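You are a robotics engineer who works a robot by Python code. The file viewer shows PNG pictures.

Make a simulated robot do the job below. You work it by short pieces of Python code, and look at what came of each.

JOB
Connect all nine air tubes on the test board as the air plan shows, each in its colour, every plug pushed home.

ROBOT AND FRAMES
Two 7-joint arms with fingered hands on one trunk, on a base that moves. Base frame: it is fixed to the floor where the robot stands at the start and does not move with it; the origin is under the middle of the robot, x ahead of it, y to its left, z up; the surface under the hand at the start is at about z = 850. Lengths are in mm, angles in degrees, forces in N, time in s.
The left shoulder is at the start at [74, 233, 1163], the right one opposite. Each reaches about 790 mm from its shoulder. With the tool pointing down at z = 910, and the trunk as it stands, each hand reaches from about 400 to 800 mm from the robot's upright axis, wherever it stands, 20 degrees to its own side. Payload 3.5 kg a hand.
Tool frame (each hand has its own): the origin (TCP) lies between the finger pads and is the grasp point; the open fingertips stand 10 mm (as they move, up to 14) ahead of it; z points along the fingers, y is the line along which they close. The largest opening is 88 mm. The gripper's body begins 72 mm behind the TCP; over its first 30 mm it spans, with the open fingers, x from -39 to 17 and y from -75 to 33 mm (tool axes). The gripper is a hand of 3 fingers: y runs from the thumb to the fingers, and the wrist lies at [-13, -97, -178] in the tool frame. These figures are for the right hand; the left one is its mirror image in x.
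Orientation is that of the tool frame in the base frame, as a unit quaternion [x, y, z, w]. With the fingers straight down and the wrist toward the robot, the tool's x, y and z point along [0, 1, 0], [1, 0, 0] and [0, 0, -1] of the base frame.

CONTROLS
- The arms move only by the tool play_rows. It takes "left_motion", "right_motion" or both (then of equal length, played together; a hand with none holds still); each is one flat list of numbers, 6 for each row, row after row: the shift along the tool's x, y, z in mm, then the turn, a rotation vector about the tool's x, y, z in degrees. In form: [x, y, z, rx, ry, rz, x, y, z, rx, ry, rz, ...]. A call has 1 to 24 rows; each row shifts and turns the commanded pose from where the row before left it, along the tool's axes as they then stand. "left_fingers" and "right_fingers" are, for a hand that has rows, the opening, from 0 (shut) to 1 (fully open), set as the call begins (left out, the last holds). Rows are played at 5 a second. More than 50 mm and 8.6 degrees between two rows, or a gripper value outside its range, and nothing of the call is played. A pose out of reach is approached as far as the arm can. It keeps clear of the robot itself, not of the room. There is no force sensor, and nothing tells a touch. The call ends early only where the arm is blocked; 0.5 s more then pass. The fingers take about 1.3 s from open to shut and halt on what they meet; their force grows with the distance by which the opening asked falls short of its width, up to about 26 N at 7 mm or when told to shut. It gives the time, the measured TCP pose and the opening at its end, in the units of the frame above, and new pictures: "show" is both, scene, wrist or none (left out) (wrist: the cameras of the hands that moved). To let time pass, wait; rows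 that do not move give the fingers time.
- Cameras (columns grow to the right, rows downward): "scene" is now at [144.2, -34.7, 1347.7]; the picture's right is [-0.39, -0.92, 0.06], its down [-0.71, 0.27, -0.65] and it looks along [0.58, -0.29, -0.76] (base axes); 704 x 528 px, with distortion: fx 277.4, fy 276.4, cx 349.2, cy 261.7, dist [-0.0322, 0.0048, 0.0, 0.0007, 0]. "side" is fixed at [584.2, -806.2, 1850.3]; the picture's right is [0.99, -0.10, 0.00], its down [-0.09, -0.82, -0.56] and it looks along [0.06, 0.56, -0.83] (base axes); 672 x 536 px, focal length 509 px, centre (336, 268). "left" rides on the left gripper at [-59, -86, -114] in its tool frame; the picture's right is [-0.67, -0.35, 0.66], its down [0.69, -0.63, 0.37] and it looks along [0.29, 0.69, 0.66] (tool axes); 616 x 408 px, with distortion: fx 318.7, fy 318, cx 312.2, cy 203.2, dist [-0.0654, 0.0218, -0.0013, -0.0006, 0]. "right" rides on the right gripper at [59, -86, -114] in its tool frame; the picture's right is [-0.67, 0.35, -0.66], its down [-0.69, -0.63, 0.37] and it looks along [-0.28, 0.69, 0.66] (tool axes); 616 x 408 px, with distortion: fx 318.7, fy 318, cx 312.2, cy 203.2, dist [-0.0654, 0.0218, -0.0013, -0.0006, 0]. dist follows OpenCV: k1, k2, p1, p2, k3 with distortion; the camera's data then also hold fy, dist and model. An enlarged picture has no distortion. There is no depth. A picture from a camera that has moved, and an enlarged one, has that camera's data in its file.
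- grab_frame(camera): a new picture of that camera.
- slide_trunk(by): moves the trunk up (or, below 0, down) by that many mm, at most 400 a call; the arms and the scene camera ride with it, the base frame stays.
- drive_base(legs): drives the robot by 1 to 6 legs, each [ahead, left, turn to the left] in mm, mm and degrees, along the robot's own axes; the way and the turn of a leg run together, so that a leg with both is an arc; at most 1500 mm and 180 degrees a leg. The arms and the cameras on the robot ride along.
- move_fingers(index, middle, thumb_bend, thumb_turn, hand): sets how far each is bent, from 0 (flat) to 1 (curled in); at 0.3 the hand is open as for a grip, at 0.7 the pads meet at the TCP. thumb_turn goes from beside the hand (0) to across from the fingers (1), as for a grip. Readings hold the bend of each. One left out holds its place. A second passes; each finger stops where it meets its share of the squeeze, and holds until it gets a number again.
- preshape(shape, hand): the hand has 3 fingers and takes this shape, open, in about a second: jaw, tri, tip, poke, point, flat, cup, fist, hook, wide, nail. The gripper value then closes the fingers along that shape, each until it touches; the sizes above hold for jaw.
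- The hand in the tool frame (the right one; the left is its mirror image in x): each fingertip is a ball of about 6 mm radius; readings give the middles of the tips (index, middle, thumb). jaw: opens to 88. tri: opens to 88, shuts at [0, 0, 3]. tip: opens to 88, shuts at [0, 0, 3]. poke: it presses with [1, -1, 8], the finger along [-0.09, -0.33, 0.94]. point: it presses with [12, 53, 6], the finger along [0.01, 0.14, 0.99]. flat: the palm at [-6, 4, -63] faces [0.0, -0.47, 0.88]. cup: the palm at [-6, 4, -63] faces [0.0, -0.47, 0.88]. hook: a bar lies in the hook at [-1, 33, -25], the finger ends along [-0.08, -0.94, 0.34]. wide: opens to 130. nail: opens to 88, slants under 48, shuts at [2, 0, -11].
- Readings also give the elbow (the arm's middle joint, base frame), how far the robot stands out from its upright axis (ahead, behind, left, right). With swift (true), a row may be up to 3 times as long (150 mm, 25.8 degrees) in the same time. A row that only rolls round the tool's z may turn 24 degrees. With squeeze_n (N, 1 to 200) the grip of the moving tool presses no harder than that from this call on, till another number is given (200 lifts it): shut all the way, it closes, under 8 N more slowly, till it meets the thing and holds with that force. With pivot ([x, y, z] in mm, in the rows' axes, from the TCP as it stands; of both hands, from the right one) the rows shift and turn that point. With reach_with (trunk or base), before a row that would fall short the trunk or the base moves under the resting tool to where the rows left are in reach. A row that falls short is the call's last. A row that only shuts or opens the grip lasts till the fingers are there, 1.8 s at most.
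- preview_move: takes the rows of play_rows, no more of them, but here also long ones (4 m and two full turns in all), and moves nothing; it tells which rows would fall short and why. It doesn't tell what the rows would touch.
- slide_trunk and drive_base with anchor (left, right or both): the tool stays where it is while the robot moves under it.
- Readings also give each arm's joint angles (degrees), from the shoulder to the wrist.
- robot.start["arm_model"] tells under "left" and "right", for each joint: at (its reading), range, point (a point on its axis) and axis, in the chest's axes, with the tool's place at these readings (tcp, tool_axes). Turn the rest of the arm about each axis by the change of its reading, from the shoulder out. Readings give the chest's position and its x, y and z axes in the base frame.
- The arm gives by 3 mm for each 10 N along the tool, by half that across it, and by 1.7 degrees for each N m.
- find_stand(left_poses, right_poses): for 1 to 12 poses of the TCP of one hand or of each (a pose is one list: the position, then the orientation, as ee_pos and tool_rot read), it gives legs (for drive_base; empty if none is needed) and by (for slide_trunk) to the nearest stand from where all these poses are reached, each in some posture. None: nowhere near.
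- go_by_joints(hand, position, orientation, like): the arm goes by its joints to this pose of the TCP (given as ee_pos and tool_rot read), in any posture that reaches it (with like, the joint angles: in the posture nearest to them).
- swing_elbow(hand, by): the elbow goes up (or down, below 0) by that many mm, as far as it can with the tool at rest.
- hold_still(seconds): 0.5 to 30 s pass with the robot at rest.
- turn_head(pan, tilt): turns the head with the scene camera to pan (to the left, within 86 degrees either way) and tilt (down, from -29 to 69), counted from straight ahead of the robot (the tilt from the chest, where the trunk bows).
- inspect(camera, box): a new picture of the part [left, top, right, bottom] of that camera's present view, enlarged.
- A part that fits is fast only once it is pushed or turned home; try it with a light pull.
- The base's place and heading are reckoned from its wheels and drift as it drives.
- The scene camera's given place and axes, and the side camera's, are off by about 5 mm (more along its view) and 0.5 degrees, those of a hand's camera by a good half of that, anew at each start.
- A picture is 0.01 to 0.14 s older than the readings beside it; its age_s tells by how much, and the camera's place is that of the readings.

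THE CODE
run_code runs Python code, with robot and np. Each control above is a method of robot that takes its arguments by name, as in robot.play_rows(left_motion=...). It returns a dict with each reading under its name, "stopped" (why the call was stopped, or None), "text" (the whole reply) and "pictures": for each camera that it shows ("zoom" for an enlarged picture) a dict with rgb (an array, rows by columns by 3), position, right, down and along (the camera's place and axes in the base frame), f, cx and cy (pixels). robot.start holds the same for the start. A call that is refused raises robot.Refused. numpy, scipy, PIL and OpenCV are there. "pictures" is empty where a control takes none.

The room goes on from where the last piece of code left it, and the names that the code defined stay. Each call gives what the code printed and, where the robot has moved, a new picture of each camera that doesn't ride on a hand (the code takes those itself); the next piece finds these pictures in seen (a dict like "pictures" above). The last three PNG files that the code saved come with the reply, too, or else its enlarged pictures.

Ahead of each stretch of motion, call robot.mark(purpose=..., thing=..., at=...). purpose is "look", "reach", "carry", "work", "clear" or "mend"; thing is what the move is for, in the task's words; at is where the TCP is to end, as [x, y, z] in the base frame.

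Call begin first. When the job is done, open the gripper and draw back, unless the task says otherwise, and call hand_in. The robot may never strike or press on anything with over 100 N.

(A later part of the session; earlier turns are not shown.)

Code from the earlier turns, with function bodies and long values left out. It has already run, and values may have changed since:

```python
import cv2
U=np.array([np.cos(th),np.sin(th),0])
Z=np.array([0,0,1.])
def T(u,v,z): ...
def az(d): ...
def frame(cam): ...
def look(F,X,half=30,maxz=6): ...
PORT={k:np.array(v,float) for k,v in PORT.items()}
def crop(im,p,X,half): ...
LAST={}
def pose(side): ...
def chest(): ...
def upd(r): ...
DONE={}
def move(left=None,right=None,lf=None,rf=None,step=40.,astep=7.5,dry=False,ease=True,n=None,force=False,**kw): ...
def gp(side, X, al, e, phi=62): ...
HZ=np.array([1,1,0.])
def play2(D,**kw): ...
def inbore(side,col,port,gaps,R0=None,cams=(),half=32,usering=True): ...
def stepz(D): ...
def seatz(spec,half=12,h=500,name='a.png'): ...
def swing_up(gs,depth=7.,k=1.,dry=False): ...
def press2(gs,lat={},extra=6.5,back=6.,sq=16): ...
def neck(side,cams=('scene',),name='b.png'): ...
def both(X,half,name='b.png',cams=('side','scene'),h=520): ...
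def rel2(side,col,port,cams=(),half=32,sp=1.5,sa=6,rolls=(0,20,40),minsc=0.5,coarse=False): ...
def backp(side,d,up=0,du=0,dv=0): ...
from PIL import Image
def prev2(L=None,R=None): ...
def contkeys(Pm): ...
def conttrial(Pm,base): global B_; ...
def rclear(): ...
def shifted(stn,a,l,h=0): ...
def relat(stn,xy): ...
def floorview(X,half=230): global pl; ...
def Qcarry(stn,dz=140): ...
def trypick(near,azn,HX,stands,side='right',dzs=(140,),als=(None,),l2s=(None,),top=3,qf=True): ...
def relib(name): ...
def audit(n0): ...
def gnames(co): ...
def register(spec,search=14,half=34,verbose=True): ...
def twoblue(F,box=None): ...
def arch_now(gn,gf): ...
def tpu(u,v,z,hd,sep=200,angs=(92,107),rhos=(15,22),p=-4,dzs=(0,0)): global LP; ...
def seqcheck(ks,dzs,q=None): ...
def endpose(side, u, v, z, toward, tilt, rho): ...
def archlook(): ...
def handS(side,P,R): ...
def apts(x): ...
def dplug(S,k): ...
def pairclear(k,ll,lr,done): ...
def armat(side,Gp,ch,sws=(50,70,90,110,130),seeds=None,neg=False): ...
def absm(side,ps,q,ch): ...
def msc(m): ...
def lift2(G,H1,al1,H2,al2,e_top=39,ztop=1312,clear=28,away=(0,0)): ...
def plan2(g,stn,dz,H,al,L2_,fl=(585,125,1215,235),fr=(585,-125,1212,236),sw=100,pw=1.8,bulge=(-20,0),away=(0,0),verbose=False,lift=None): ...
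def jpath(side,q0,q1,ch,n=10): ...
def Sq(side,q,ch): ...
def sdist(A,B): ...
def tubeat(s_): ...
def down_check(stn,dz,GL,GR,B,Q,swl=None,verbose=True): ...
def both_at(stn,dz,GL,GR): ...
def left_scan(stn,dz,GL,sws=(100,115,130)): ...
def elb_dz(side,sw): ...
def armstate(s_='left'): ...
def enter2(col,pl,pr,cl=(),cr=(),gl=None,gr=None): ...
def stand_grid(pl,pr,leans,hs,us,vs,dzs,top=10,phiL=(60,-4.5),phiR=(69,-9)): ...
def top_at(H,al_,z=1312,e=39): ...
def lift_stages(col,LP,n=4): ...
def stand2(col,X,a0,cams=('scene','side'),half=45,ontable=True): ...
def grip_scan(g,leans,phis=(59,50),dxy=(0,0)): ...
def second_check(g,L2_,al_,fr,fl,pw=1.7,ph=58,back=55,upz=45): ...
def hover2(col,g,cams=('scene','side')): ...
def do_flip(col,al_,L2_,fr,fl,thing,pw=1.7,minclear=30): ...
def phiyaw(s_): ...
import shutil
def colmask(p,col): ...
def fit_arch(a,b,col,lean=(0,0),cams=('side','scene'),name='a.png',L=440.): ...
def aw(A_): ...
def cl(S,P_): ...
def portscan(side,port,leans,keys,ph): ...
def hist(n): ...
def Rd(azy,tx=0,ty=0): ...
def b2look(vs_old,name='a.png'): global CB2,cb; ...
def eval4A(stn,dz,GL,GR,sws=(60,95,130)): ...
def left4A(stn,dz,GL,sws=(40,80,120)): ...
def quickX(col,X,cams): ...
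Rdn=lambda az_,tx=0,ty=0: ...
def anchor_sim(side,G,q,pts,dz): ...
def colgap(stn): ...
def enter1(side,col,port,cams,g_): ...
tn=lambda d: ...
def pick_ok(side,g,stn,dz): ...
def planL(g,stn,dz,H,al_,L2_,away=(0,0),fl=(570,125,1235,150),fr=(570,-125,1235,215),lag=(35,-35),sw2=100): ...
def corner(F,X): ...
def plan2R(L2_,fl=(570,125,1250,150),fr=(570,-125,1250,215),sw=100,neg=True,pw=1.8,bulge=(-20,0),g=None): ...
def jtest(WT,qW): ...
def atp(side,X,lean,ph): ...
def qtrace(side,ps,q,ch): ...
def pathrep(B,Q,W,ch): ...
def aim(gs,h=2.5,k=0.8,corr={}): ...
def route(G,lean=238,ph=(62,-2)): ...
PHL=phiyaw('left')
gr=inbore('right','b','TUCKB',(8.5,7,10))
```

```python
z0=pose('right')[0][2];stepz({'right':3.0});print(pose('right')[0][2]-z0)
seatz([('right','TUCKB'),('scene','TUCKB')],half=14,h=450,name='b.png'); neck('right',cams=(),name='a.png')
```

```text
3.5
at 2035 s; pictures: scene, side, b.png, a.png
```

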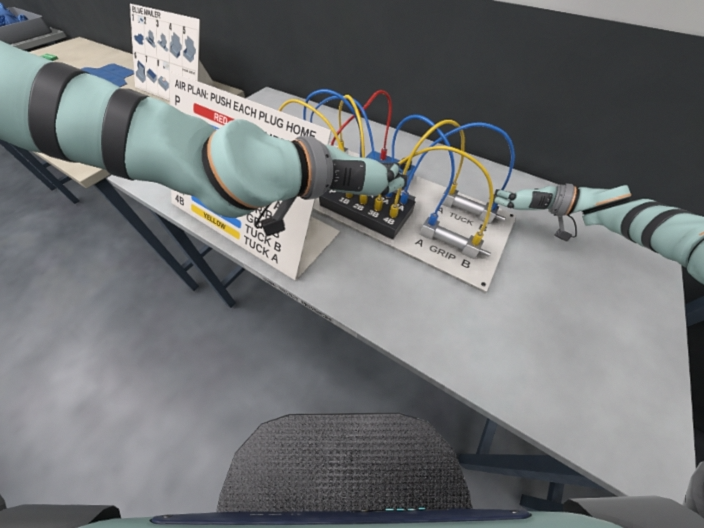

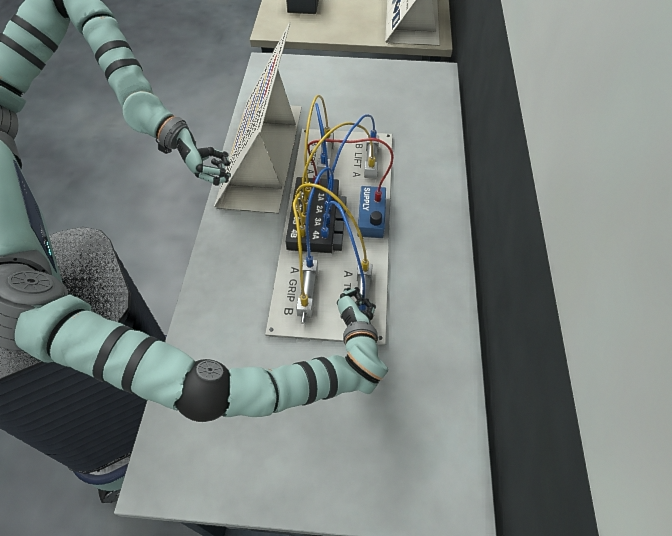

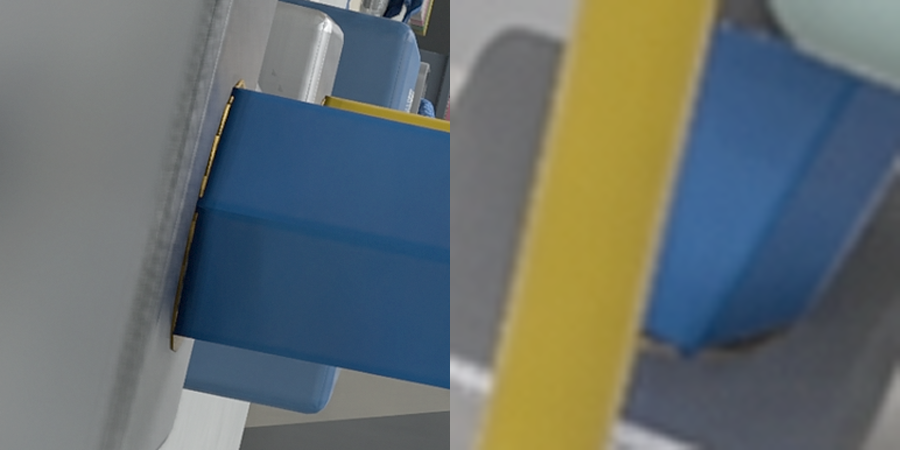

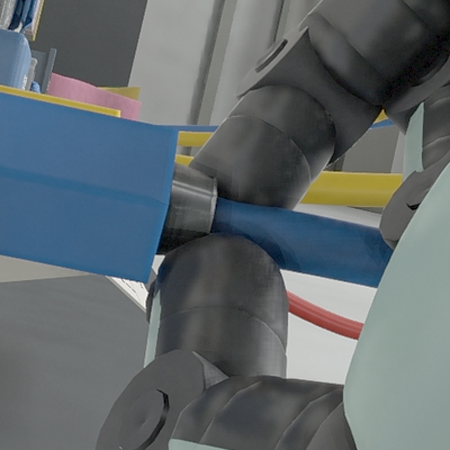

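```python
DONE['TUCKB']='b'
WR=[backp('right',30,8),backp('right',90,45),gp('right',(-60,-440,1090),236,-90)]
WL=[atp('left',(-200,-20,1170),180,PHL),atp('left',(-260,70,1240),170,PHL)]
B={s_:pose(s_) for s_ in ('left','right')};Q={s_:np.array(LAST[s_+'_joint angles'],float) for s_ in B}
Qe=pathrep(B,Q,{'left':WL,'right':WR[1:]},chest());t=prev2(None,WR);print(t,prev2(WL,None))
if t.startswith('every'):
    robot.mark(purpose='clear',thing='blue tube (4A - TUCK B)',at=WR[-1][0].tolist())
    upd(robot.play_rows(right_motion=[0]*6,right_fingers=0.25))
    move(right=WR[:1],step=10)
    both(T(110,-240,950),110,'c.png');print(LAST['right_fingertips'])
```

```text
left {'lim': 19, 'q6': -26, 'q6max': 49, 'stand': 82, 'body': 159, 'err': 0, 'elb': 110} dq 7 [119, 88, -95, 110, -17, 49, 28] sw 102
   Y1 [138, 149, 161, 173, 187, 200, 214, 229, 243, 258, 273, 288, 303, 311] 
   3A 167 board [303, 315, 327, 338, 349, 355]
right {'lim': 16, 'q6': 72, 'q6max': 74, 'stand': 254, 'body': 297, 'err': 0, 'elb': 55} dq 6 [57, 131, -79, 114, -8, 74, -25] sw 121
   Y1 [73, 75, 77, 82, 91, 102, 113, 127, 142, 158, 174, 192, 208, 216] 
   3A 128 board [151, 168, 186, 205, 224, 232]
apart 319 chord [382, 395, 409, 422, 435, 449, 462, 477, 491, 505, 519, 533, 547, 553]
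every row is in reach every row is in reach
right t 2038.0 at [ 113.68 -261.39  933.6 ] miss [-1.18  1.24 -0.7 ] 0.32 deg grip 21.5 q [ 61  73 -80  62  -8  72 -14] elbow [-118. -569. 1131.]
[[1.4, 17.1, -10.2], [-8.4, -3.2, -39.0], [2.3, -16.9, -12.4]]
at 2038 s; pictures: scene, side, c.png
```

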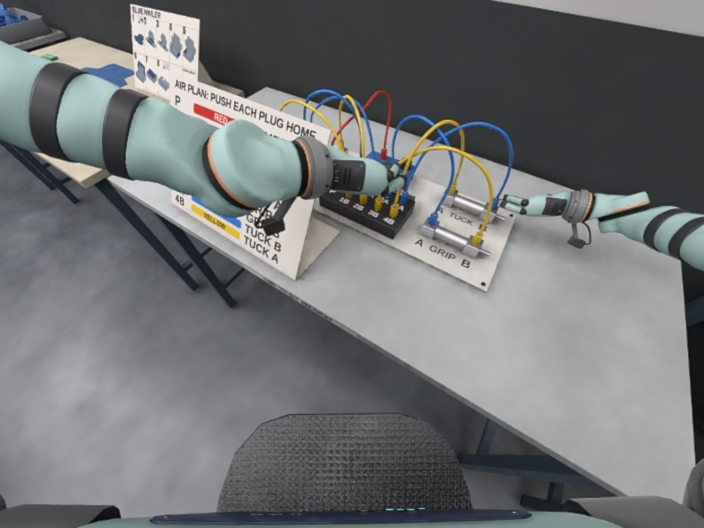

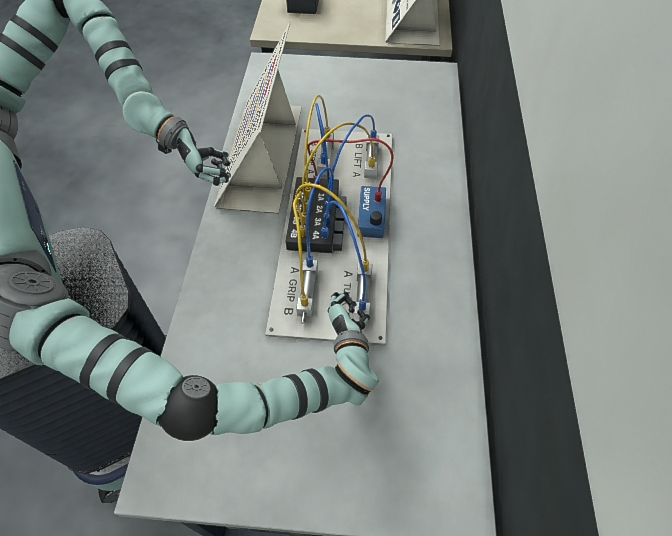

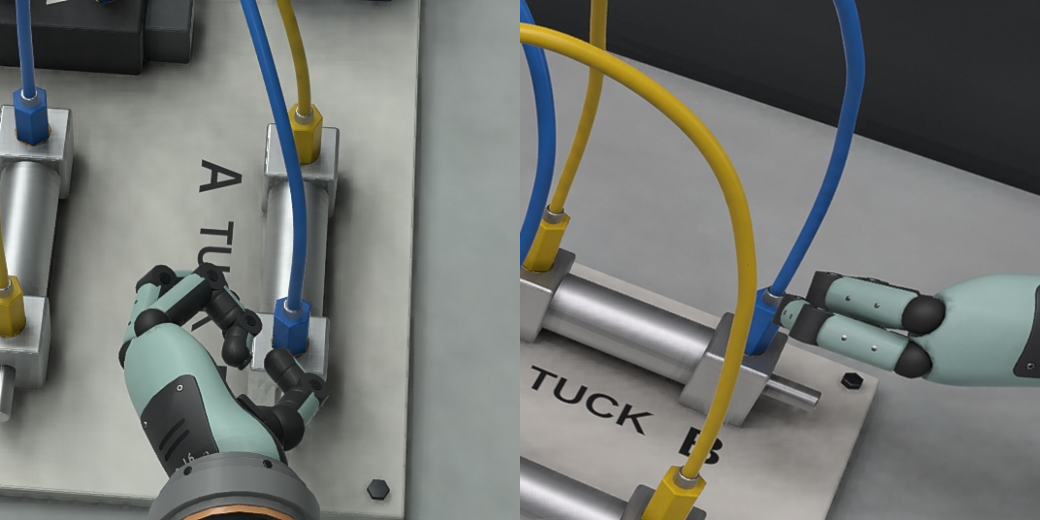

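```python
def seatsheet(spec,name,half=16,h=260,cols=5):
    ims=[]
    for cam,port in spec:
        X=T(*PORT[port])+Z*8
        try: p=look(frame(cam),X,half)
        except Exception as e: p=None
        if p is None: continue
        im=crop(np.asarray(p['rgb']),p,X,half);im=np.ascontiguousarray(np.asarray(Image.fromarray((255*(np.asarray(im)/255.)**0.75).astype(np.uint8)).resize((h,h),Image.LANCZOS))).copy()
        cv2.putText(im,cam[:2]+' '+port,(4,18),cv2.FONT_HERSHEY_SIMPLEX,.6,(255,0,255),2);ims.append(im)
    while len(ims)%cols: ims.append(np.zeros((h,h,3),np.uint8))
    Image.fromarray(np.vstack([np.hstack(ims[i:i+cols]) for i in range(0,len(ims),cols)])).save(name)
seatsheet([('right',k) for k in ('TUCKB','TUCKA','GRIPB','GRIPA','4A','4B','3A','3B','SUP','P')],'c.png')
WRr=[backp('right',70,40),gp('right',(-30,-420,1090),236,-90)]
t=prev2(WL,WRr);print(t)
if t.startswith('every'):
    move(left=WL[:1],right=WRr[:1],step=26)
    move(left=WL[1:],right=WRr[1:],step=30,lf=1,rf=1)
    upd(robot.hold_still(seconds=1.0))
    allp=['P','1A','1B','2A','2B','3A','3B','4A','4B','SUP','GRIPA','GRIPB','TUCKA','TUCKB','LIFTA','LIFTB','STOPA','STOPB']
    seatsheet([('scene',k) for k in allp],'a.png',half=22,h=250,cols=6);seatsheet([('side',k) for k in allp],'b.png',half=22,h=250,cols=6)
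```

```text
every row is in reach
left t 2039.9 at [-190.24  -24.46 1165.4 ] miss [ 0.7  -1.57 -2.7 ] 0.15 deg grip 22.4 q [ 119   72 -100  122   -8    6   43] elbow [-594.  212. 1317.]
right t 2039.9 at [  80.35 -321.27  975.4 ] miss [1.53 0.83 1.8 ] 0.28 deg grip 21.5 q [ 59  88 -80  77  -4  72 -17] elbow [-152. -624. 1179.]
left t 2041.9 at [-252.7    67.27 1239.  ] miss [-1.13  1.69  0.9 ] 0.21 deg grip 80.1 q [119  88 -94 110 -17  49  29] elbow [-679.  218. 1308.]
right t 2041.9 at [ -26.99 -413.57 1087.2 ] miss [ 0.54 -2.61 -0.34] 0.39 deg grip 78.0 q [ 63 124 -79 109 -12  72 -18] elbow [-279. -699. 1290.]
at 2067 s; pictures: scene, side, c.png, a.png, b.png
```

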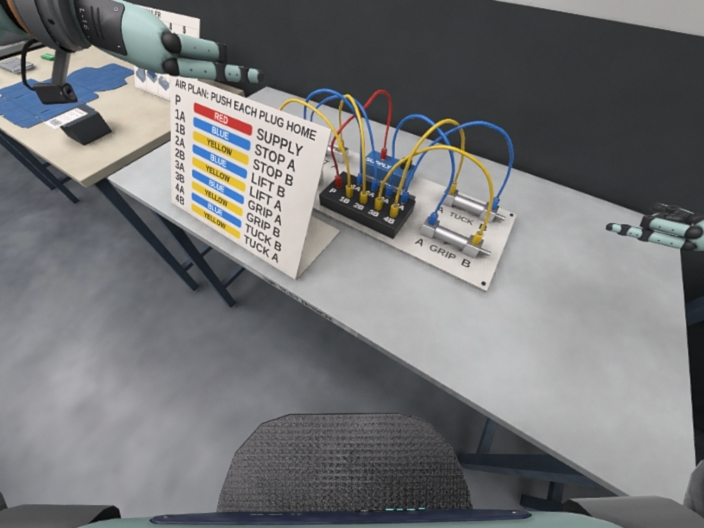

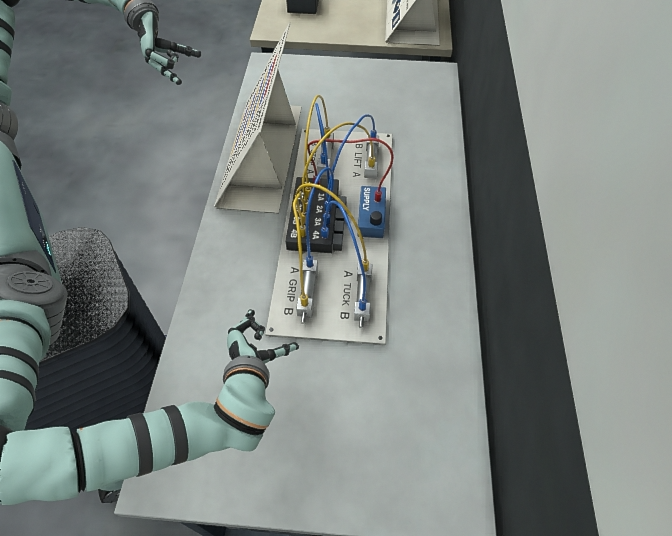

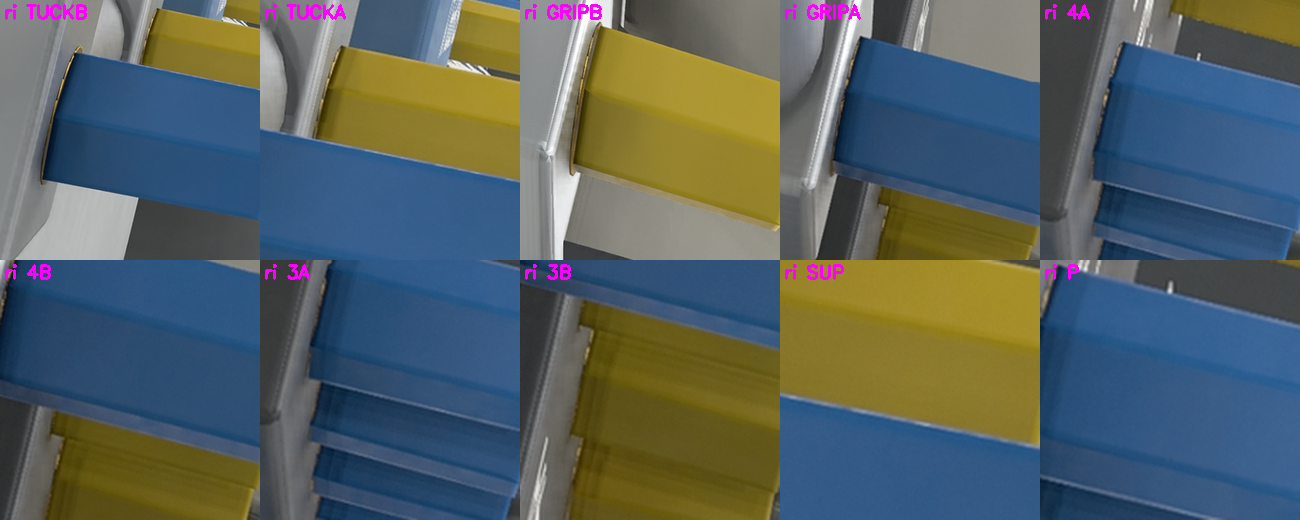

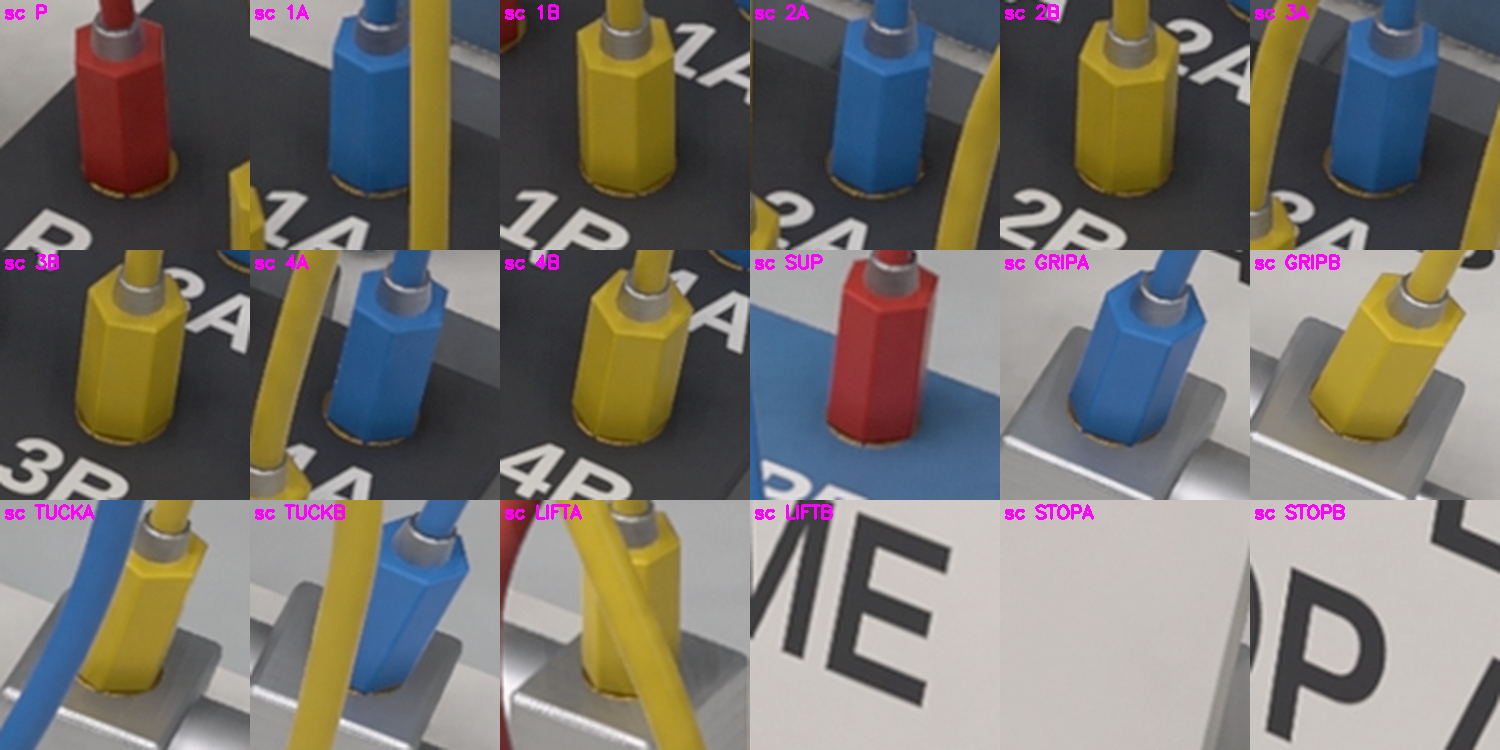

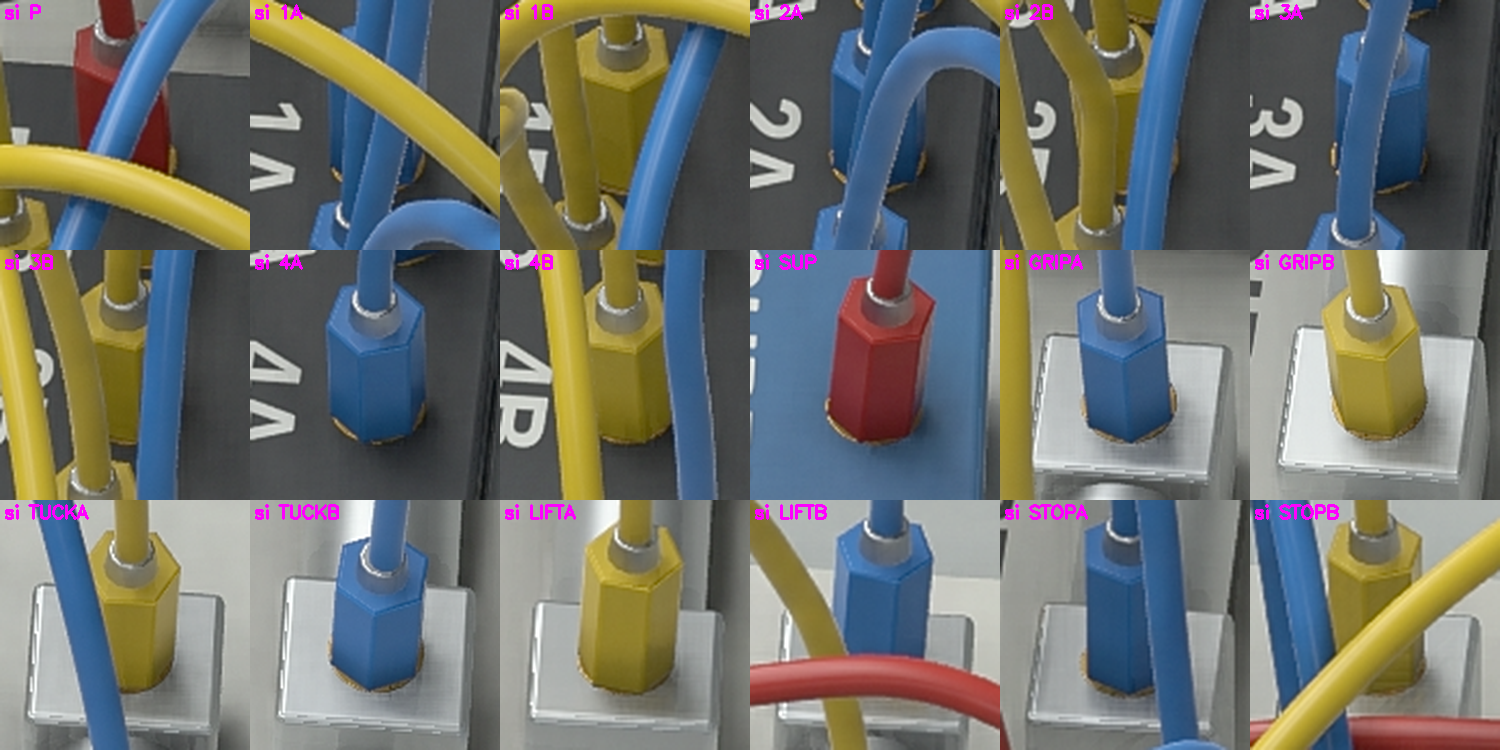

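```python
seatsheet([('right',k) for k in ('LIFTB','LIFTA','STOPA','STOPB')]+[('left',k) for k in ('LIFTB','LIFTA','STOPA','STOPB')],'a.png',half=22,h=280,cols=4)
both(T(40,20,960),340,'b.png',h=700)
p=look(frame('scene'),T(-190,250,985),230);Image.fromarray(np.asarray(p['rgb'])).save('c.png')
print(LAST['left_grip_width'], LAST['right_grip_width'])
```

```text
80.1 79.3
at 2075 s; pictures: a.png, b.png, c.png
```

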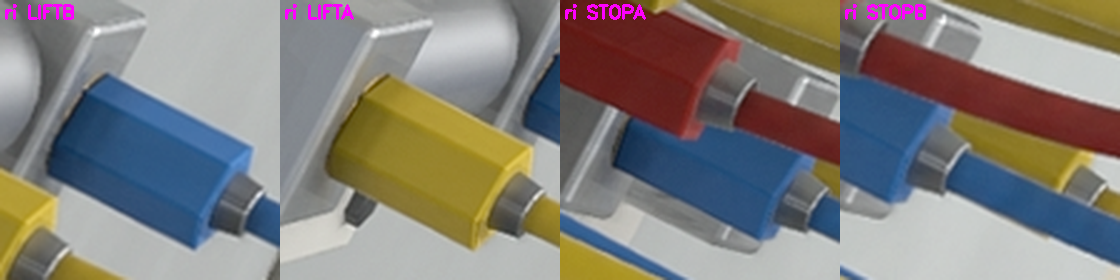

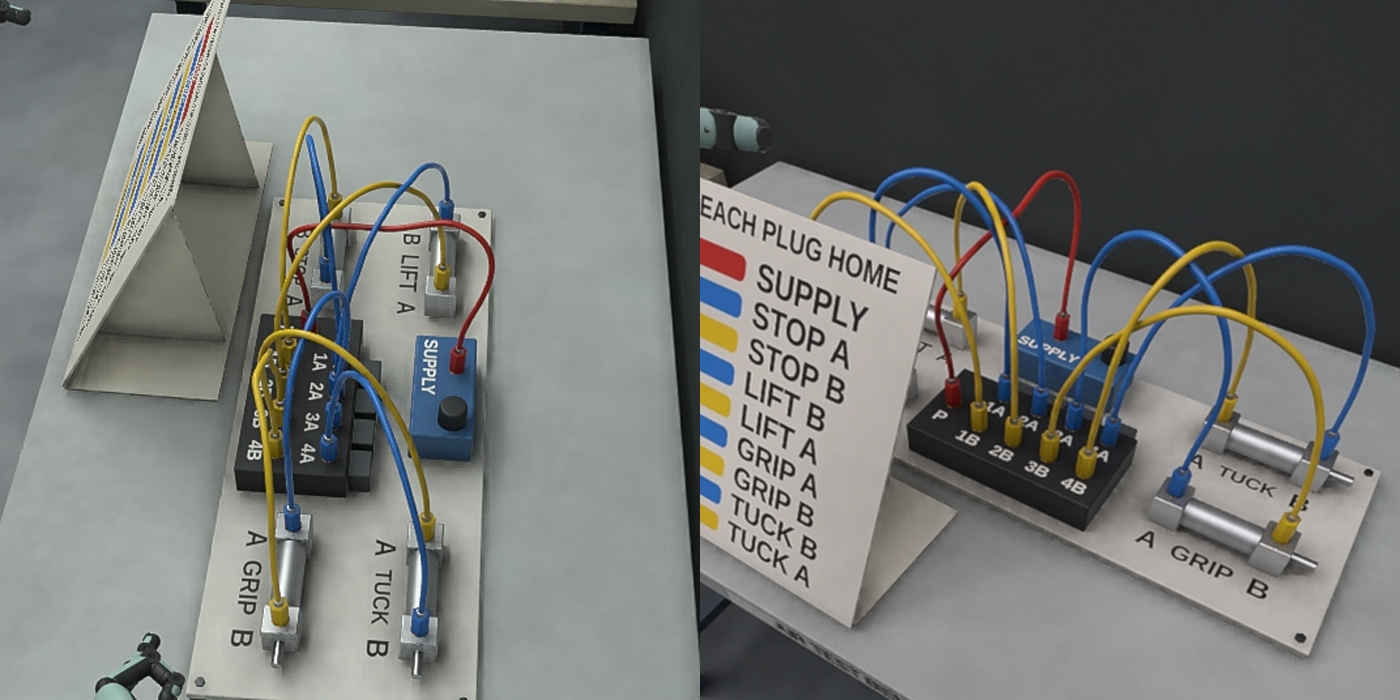

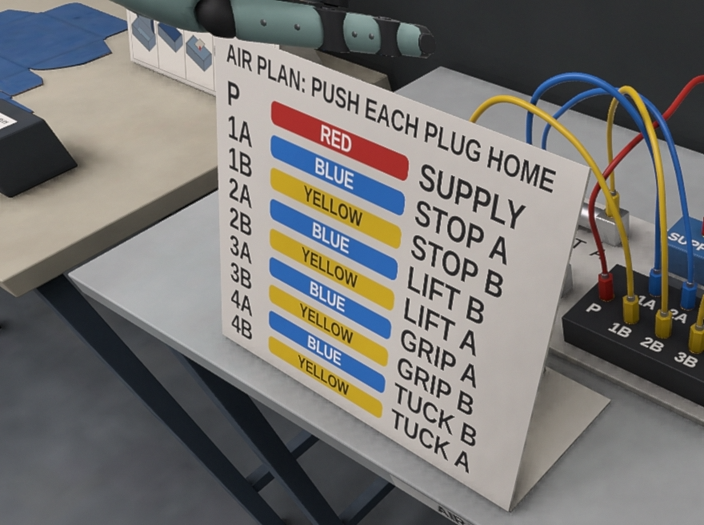

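Request:
hand_in()

```text
Handed in.
```

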